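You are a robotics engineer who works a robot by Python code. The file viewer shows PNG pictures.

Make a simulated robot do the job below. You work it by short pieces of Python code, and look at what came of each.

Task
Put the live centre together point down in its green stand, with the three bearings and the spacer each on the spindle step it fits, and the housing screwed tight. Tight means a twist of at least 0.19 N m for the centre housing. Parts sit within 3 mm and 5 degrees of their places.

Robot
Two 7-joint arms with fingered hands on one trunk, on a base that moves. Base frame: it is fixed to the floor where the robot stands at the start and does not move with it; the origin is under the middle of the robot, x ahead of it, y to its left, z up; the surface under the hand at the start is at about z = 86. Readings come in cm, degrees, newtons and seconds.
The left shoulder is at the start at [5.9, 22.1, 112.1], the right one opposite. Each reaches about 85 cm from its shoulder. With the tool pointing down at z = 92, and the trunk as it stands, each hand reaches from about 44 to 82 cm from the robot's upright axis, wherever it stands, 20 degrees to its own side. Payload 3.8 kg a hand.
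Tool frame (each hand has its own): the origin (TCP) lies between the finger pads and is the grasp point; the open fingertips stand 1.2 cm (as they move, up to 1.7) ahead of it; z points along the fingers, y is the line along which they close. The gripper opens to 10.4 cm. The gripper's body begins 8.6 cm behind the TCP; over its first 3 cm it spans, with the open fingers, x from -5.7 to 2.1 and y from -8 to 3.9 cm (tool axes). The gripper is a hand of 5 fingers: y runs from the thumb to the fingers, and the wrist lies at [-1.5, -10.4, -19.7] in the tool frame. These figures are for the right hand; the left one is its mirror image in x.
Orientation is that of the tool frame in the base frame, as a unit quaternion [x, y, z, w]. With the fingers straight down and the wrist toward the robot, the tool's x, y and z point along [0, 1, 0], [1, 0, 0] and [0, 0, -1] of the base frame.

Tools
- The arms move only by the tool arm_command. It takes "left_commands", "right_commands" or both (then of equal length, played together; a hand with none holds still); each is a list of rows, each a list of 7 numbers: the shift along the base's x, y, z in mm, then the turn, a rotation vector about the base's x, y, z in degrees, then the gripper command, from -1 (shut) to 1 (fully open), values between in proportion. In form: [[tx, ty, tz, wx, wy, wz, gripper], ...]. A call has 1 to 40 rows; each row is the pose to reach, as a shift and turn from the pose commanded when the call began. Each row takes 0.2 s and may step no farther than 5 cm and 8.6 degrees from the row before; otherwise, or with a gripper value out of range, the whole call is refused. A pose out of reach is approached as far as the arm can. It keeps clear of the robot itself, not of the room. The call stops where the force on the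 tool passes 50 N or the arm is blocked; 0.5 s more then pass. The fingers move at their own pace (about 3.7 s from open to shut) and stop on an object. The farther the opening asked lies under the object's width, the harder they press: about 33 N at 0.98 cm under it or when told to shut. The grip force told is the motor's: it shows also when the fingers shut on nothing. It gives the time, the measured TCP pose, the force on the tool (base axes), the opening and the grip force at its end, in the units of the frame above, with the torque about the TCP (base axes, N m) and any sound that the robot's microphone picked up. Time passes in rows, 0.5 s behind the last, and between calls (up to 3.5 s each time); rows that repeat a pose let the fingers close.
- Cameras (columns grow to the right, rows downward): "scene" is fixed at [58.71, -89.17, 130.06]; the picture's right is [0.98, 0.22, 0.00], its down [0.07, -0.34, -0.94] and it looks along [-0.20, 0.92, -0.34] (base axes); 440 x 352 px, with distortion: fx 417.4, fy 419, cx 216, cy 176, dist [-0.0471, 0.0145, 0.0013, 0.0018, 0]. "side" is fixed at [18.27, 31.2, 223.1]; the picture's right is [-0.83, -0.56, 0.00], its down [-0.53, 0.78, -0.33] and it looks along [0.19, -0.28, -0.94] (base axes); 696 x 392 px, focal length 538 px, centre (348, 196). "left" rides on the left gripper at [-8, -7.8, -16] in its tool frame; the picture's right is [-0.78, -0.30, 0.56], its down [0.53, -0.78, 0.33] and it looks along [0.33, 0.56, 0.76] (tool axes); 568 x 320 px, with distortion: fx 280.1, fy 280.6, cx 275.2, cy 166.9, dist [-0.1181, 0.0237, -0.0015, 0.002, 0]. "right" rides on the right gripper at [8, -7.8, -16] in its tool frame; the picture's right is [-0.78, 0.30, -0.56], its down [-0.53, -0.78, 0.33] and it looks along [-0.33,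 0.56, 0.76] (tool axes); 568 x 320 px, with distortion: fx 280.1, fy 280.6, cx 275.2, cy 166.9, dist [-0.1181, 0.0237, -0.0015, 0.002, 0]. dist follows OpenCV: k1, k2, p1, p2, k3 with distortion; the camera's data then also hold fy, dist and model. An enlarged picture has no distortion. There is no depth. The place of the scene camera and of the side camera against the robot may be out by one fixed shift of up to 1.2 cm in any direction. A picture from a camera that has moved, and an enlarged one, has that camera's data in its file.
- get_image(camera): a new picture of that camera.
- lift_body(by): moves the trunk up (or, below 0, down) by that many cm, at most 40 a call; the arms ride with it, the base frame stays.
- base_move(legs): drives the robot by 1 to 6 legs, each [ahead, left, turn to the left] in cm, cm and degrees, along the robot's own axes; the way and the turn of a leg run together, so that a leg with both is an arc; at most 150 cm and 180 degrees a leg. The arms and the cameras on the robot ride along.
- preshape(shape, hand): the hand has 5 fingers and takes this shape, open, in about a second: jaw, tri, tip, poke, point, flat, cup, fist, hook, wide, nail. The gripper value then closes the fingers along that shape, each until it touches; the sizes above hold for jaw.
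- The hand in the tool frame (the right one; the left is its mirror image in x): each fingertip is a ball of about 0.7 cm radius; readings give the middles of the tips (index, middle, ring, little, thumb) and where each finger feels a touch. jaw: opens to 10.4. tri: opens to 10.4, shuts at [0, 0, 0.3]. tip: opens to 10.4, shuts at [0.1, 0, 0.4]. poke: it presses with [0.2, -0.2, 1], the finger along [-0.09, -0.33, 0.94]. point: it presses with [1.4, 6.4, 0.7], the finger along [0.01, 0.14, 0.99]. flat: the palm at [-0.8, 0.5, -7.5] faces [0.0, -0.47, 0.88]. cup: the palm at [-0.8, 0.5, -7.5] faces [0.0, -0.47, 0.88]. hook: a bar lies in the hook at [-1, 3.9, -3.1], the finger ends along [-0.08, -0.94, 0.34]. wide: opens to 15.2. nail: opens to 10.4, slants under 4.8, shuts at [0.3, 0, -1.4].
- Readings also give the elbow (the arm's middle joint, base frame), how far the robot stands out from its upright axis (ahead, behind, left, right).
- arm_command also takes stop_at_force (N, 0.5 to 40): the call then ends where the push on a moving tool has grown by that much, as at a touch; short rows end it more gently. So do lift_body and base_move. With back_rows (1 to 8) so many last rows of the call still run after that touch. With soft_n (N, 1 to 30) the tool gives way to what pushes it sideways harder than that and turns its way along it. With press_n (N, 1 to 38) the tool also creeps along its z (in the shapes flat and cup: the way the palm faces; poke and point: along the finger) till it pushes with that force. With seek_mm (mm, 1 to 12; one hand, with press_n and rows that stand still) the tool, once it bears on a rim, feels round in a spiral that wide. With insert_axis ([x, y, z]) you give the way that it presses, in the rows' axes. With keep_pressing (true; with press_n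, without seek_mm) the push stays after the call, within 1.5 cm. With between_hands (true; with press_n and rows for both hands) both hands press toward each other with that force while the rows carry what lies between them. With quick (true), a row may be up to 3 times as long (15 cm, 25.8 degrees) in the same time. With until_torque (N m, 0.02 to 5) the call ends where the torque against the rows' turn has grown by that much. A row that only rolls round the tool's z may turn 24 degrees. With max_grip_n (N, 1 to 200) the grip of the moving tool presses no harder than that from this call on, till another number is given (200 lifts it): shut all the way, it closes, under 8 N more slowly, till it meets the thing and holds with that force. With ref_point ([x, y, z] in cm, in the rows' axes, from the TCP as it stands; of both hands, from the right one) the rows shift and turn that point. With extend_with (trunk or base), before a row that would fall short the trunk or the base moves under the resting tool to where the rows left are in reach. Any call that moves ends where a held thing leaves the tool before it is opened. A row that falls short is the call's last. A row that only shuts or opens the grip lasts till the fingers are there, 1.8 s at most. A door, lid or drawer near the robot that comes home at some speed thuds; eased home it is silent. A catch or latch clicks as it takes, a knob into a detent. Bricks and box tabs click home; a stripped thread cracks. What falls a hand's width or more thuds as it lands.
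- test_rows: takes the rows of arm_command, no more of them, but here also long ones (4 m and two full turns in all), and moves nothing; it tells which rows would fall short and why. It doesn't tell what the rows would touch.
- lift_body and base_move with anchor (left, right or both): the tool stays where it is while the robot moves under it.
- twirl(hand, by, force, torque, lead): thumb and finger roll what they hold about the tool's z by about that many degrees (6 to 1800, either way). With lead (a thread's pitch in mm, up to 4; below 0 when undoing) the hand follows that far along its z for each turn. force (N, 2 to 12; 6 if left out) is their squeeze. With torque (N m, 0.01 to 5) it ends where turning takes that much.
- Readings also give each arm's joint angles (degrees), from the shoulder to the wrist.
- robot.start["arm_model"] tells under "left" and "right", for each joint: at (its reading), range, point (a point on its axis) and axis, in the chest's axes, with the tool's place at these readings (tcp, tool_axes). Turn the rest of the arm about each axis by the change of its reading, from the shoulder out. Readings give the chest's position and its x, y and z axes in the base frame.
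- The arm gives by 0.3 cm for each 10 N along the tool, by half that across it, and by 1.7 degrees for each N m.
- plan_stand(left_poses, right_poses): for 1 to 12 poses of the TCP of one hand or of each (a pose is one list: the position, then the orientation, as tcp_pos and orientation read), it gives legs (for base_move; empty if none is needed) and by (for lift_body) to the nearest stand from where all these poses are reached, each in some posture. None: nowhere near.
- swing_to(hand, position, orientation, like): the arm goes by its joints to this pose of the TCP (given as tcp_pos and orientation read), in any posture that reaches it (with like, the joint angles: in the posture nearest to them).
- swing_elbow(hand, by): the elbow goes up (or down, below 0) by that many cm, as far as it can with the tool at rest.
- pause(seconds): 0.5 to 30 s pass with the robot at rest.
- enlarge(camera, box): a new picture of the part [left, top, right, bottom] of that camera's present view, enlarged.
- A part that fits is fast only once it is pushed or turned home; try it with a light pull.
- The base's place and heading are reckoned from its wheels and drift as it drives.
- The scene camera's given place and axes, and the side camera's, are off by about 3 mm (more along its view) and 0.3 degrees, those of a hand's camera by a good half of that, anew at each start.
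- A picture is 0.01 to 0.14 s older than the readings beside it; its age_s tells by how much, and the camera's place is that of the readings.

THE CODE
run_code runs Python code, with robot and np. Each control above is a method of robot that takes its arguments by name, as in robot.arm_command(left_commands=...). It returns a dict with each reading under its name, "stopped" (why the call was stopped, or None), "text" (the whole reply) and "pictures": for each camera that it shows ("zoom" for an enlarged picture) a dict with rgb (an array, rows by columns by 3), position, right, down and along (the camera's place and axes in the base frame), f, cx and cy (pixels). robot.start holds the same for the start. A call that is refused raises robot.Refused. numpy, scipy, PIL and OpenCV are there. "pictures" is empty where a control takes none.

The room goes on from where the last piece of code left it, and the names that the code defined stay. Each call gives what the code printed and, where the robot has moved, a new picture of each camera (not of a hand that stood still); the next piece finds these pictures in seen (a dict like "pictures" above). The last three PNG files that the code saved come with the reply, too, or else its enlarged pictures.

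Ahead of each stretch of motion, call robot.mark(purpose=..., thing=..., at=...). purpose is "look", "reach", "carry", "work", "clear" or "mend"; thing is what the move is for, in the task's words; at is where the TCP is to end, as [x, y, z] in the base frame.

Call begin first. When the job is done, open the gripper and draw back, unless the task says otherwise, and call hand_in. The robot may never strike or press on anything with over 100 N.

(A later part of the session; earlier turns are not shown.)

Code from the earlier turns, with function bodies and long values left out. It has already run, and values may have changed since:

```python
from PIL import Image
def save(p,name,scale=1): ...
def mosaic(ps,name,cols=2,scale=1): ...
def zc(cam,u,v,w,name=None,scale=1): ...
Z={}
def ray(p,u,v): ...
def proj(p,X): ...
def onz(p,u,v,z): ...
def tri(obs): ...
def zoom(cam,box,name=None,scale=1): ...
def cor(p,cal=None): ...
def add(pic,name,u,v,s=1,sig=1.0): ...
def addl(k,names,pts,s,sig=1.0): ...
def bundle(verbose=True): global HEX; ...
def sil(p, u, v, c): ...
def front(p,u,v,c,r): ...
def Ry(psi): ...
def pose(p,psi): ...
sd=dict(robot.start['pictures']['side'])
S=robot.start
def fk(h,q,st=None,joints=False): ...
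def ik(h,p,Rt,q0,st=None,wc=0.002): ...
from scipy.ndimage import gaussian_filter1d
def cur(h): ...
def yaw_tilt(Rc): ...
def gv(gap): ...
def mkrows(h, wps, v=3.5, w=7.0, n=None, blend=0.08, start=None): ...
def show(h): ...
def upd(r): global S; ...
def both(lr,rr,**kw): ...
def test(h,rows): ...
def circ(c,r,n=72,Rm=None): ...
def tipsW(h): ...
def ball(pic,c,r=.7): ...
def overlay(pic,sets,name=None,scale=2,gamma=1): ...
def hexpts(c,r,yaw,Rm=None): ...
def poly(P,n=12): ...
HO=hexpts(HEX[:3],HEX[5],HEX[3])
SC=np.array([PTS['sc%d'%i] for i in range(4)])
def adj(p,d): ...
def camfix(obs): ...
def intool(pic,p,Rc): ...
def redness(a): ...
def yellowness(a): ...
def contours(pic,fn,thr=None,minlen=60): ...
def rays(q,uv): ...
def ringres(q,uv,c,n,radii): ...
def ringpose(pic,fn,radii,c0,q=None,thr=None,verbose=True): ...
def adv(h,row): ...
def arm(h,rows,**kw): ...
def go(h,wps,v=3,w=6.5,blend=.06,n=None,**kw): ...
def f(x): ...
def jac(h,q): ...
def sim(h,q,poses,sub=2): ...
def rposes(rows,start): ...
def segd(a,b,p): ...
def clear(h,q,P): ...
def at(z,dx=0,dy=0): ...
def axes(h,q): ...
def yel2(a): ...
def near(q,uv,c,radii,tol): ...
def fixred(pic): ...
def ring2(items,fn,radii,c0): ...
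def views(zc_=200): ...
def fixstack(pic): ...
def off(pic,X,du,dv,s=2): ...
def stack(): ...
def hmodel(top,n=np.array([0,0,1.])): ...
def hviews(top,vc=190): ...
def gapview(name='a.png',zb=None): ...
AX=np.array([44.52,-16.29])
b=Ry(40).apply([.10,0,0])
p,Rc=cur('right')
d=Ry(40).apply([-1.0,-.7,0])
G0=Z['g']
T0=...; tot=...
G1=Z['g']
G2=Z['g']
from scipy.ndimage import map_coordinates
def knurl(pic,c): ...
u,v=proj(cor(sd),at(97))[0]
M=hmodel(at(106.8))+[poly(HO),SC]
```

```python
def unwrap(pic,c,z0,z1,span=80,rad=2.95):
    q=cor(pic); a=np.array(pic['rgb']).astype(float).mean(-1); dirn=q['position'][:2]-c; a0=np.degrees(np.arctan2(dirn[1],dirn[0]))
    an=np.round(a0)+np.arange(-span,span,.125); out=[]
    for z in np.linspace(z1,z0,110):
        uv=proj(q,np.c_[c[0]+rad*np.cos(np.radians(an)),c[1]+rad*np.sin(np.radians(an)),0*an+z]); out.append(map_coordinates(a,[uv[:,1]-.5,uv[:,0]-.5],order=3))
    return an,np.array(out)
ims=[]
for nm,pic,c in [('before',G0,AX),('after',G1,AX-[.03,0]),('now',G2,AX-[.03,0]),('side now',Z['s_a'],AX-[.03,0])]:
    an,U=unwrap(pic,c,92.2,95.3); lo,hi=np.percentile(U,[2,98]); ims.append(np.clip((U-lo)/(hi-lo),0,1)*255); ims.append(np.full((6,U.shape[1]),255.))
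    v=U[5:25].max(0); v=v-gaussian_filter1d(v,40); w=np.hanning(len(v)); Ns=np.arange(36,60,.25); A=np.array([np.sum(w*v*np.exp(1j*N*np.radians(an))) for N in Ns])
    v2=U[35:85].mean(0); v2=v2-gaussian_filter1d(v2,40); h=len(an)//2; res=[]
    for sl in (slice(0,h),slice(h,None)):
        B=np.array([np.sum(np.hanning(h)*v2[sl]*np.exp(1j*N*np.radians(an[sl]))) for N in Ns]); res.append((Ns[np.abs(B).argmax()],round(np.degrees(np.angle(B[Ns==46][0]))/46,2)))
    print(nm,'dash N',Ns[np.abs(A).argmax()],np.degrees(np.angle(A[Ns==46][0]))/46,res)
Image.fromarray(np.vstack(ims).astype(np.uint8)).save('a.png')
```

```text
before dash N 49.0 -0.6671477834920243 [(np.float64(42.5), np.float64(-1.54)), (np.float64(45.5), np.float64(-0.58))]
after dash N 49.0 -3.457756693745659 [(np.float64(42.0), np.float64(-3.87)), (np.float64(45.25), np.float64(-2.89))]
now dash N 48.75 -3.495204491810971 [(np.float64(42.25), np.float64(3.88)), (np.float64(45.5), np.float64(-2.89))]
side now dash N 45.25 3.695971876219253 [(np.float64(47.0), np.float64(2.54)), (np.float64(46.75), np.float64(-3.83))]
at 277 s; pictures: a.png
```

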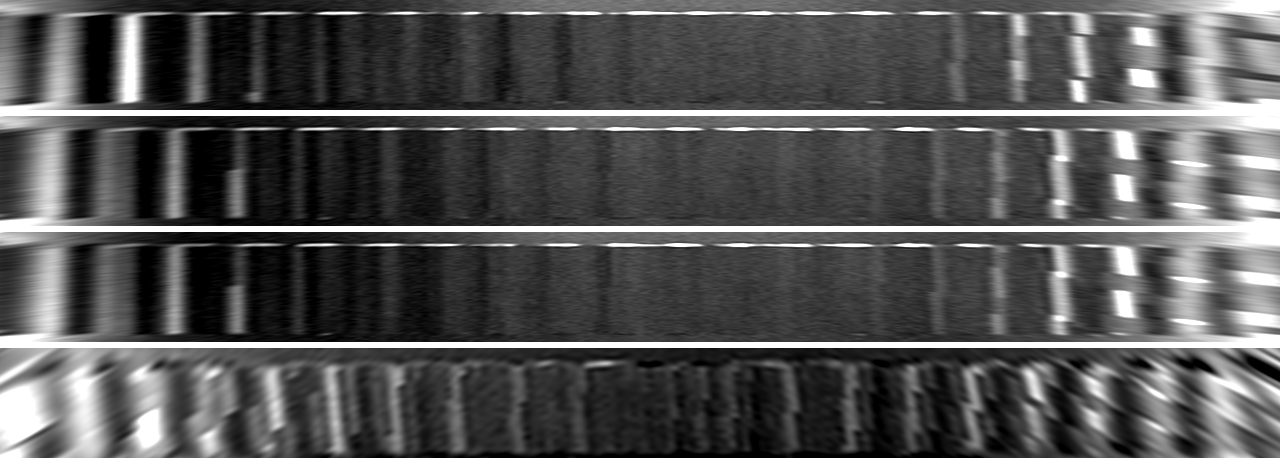

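```python
import os,glob
fs=sorted(glob.glob('*.png'),key=os.path.getmtime); print(fs[-45:])
def unw(a,pic,c,zr):
    q=cor(pic); an=-79+np.arange(-70,70,.5); out=[]
    for z,rad in zr:
        uv=proj(q,np.c_[c[0]+rad*np.cos(np.radians(an)),c[1]+rad*np.sin(np.radians(an)),0*an+z]); out.append(map_coordinates(a,[uv[:,1]-.5,uv[:,0]-.5],order=1))
    return np.array(out)
from scipy.ndimage import gaussian_filter
gray=lambda p:np.array(p['rgb']).astype(float).mean(-1)
now=np.mean([gray(zc('scene',226,222,74)) for _ in range(8)],0)
zr=[(z,2.0+(98.19-z)/(98.19-95.7)*.95) for z in np.arange(98.0,95.9,-.025)]
ims=[];Us=[]
for a,c in [(gray(G0),AX),(gray(G1),AX-[.03,0]),(now,AX-[.03,0])]:
    U=unw(a,G0,c,zr); U=gaussian_filter(U,1.5)-gaussian_filter(U,10); U-=U.mean(0,keepdims=True); U-=U.mean(1,keepdims=True); Us.append(U); ims.append(np.clip(128+U*120,0,255)); print(U.std())
for s_ in range(-70,21,5):
    A=Us[0][:,100:250]; B=Us[2][:,100+s_:250+s_]; print(s_*.5,round(np.corrcoef(A.ravel(),B.ravel())[0,1],2),end=' | ')
Image.fromarray(np.vstack(ims).astype(np.uint8)).resize((280*4,84*3*4)).save('a.png')
top=np.mean([np.array(zc('right',98,175,110)['rgb']).astype(float) for _ in range(4)],0); Image.fromarray(top.astype(np.uint8)).resize((1136,638)).save('b.png')
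```

```text
['b.png', 'c.png', 'a.png']
0.32501179209734166
0.3128090650035184
0.24695847575071328
-35.0 0.04 | -32.5 0.05 | -30.0 0.08 | -27.5 0.06 | -25.0 0.03 | -22.5 -0.01 | -20.0 -0.07 | -17.5 -0.12 | -15.0 -0.08 | -12.5 0.07 | -10.0 0.12 | -7.5 0.17 | -5.0 0.21 | -2.5 0.31 | 0.0 0.43 | 2.5 0.42 | 5.0 0.31 | 7.5 0.17 | 10.0 0.01 |
at 277 s; pictures: a.png, b.png
```

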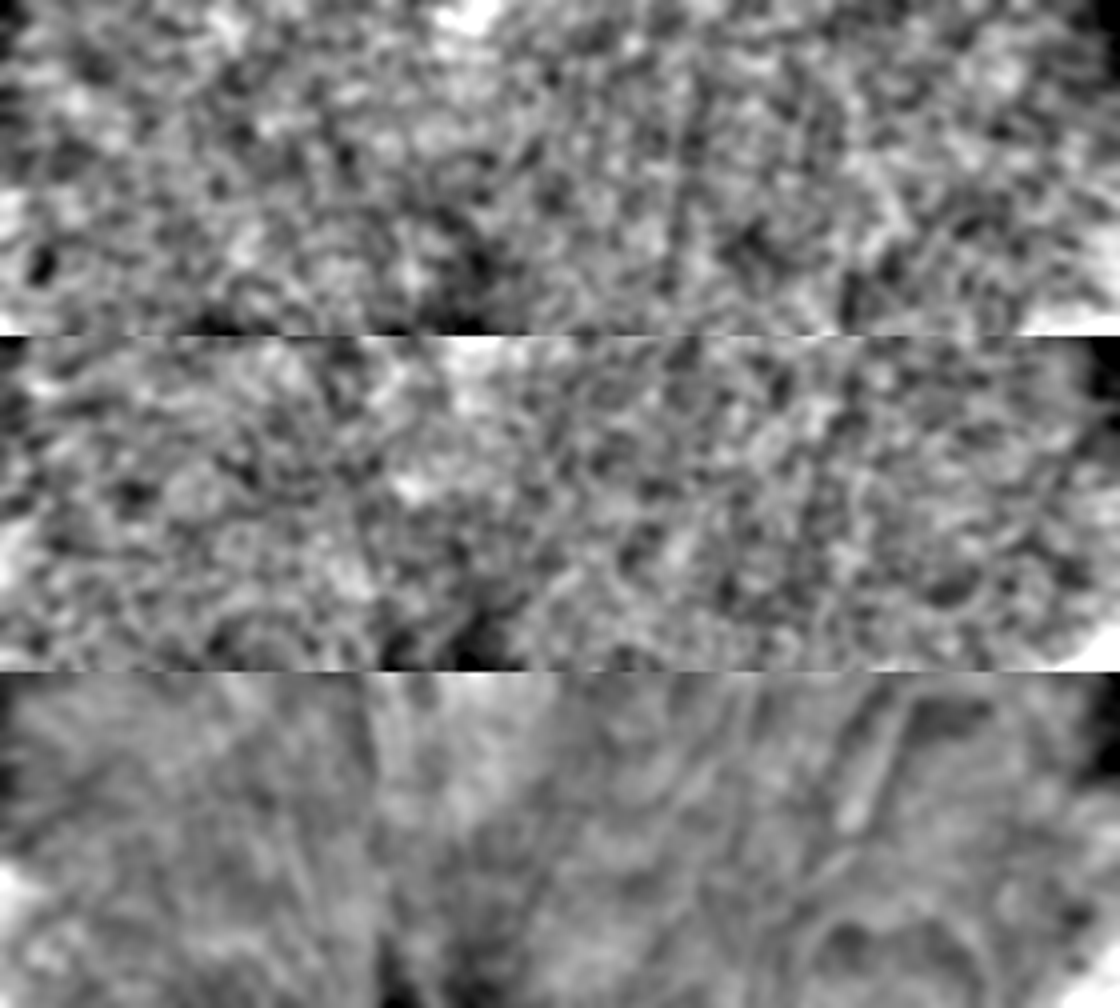

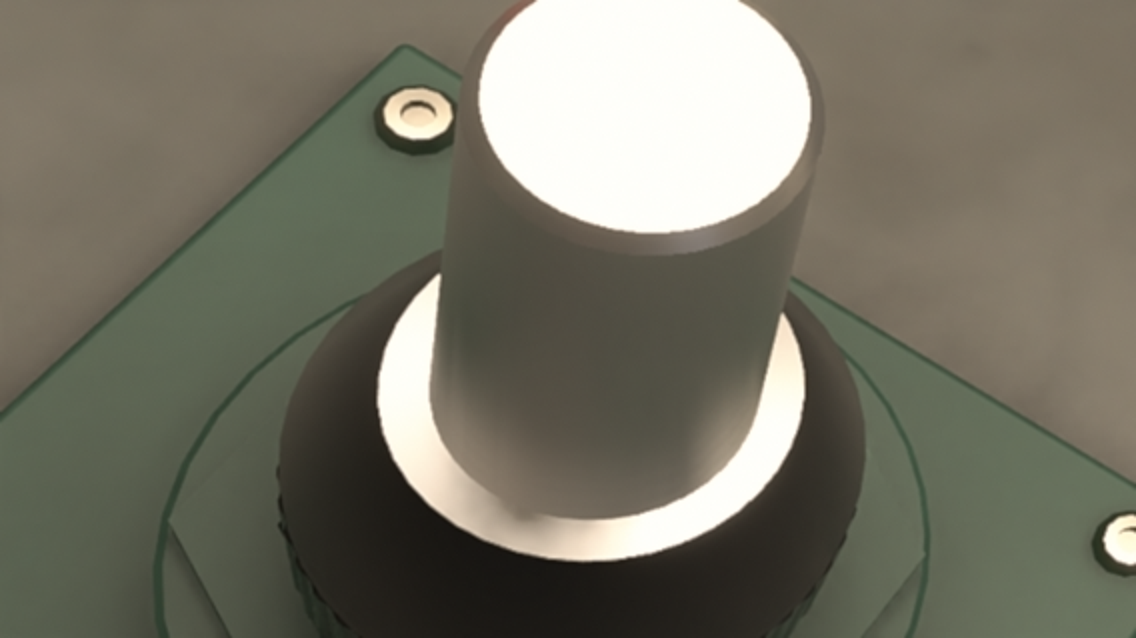

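```python
def edgeprof(a,pic,c,z,rad,angs):
    q=cor(pic); rr=np.arange(rad-.25,rad+.25,.004); out=[]
    for t in np.radians(angs):
        uv=proj(q,np.c_[c[0]+rr*np.cos(t),c[1]+rr*np.sin(t),0*rr+z]); v=map_coordinates(a,[uv[:,1]-.5,uv[:,0]-.5],order=3)
        g=np.clip(-np.gradient(gaussian_filter1d(v,3)),0,None); g=np.clip(g-g.max()*.3,0,None); out.append((g*rr).sum()/g.sum())
    out=np.array(out); return out-gaussian_filter1d(out,24,mode='nearest')
def spec(e,angs,nm):
    Ns=np.arange(16,73); w=np.hanning(len(e))**.5; A=np.array([np.sum(w*e*np.exp(1j*N*np.radians(angs)))/w.sum()*2 for N in Ns]); o=np.argsort(-np.abs(A))[:4]
    print(nm,[(int(Ns[i]),round(abs(A[i])*1e4)) for i in o],{N:(round(abs(A[N-16])*1e4),round(np.degrees(np.angle(A[N-16]))/N,2)) for N in (24,28,32,36,40,48)})
P=zc('right',98,172,130); a=np.mean([gray(zc('right',98,172,130)) for _ in range(4)],0)
ang=np.arange(0,360,.5); spec(edgeprof(a,P,AX,106.8,1.2,ang),ang,'top now')
ang=np.arange(120,320,.5); spec(edgeprof(a,P,AX,98.19,2.0,ang),ang,'shoulder now (hand)')
ang=-79+np.arange(-75,75,.5)
for nm,a_ in [('before',gray(G0)),('after',gray(G1)),('now',now)]: spec(edgeprof(a_,G0,AX,98.19,2.0,ang),ang,nm)
ang=np.arange(70,270,.5); spec(edgeprof(gray(Z['r_a']),Z['r_a'],AX,98.19,2.0,ang),ang,'before (hand)')
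```

```text
top now [(36, 10), (45, 8), (68, 7), (37, 6)] {24: (1, np.float64(-1.38)), 28: (4, np.float64(-4.22)), 32: (1, np.float64(1.5)), 36: (10, np.float64(0.64)), 40: (3, np.float64(-3.18)), 48: (0, np.float64(1.51))}
shoulder now (hand) [(40, 18), (41, 16), (39, 15), (38, 15)] {24: (6, np.float64(-5.54)), 28: (4, np.float64(3.87)), 32: (6, np.float64(-0.29)), 36: (7, np.float64(1.15)), 40: (18, np.float64(-0.54)), 48: (7, np.float64(0.34))}
before [(18, 25), (19, 25), (40, 25), (39, 24)] {24: (13, np.float64(5.68)), 28: (15, np.float64(5.95)), 32: (3, np.float64(0.46)), 36: (6, np.float64(-4.04)), 40: (25, np.float64(-3.73)), 48: (10, np.float64(2.45))}
after [(40, 33), (41, 33), (42, 28), (39, 27)] {24: (11, np.float64(-7.38)), 28: (25, np.float64(6.13)), 32: (13, np.float64(-4.8)), 36: (10, np.float64(-3.86)), 40: (33, np.float64(3.46)), 48: (12, np.float64(-3.59))}
now [(40, 34), (41, 34), (42, 29), (39, 27)] {24: (8, np.float64(7.19)), 28: (26, np.float64(6.11)), 32: (16, np.float64(-5.2)), 36: (10, np.float64(-3.81)), 40: (34, np.float64(3.39)), 48: (13, np.float64(-3.61))}
before (hand) [(22, 18), (40, 18), (33, 18), (23, 18)] {24: (15, np.float64(-6.46)), 28: (3, np.float64(2.41)), 32: (17, np.float64(-0.29)), 36: (8, np.float64(-3.24)), 40: (18, np.float64(-1.49)), 48: (6, np.float64(-3.12))}
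at 277 s; pictures: 338_zoom.png, 339_zoom.png, 340_zoom.png
```

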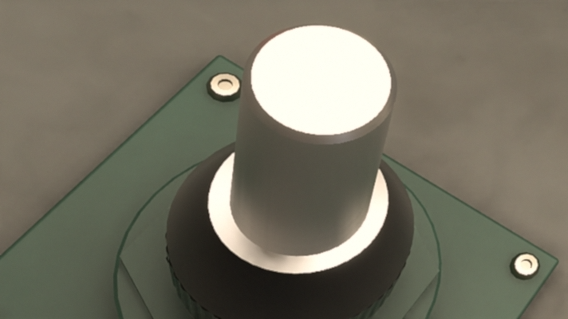

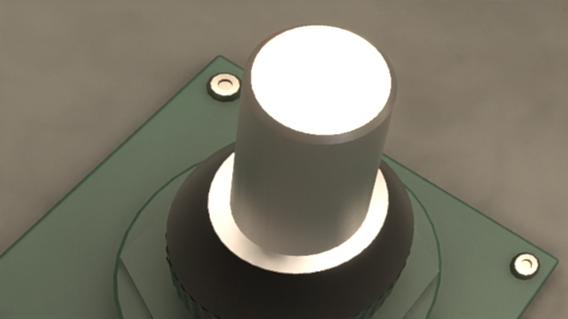

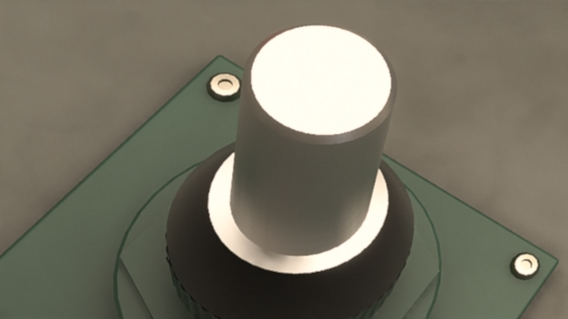

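Request:
hand_in()

```text
Handed in.
```

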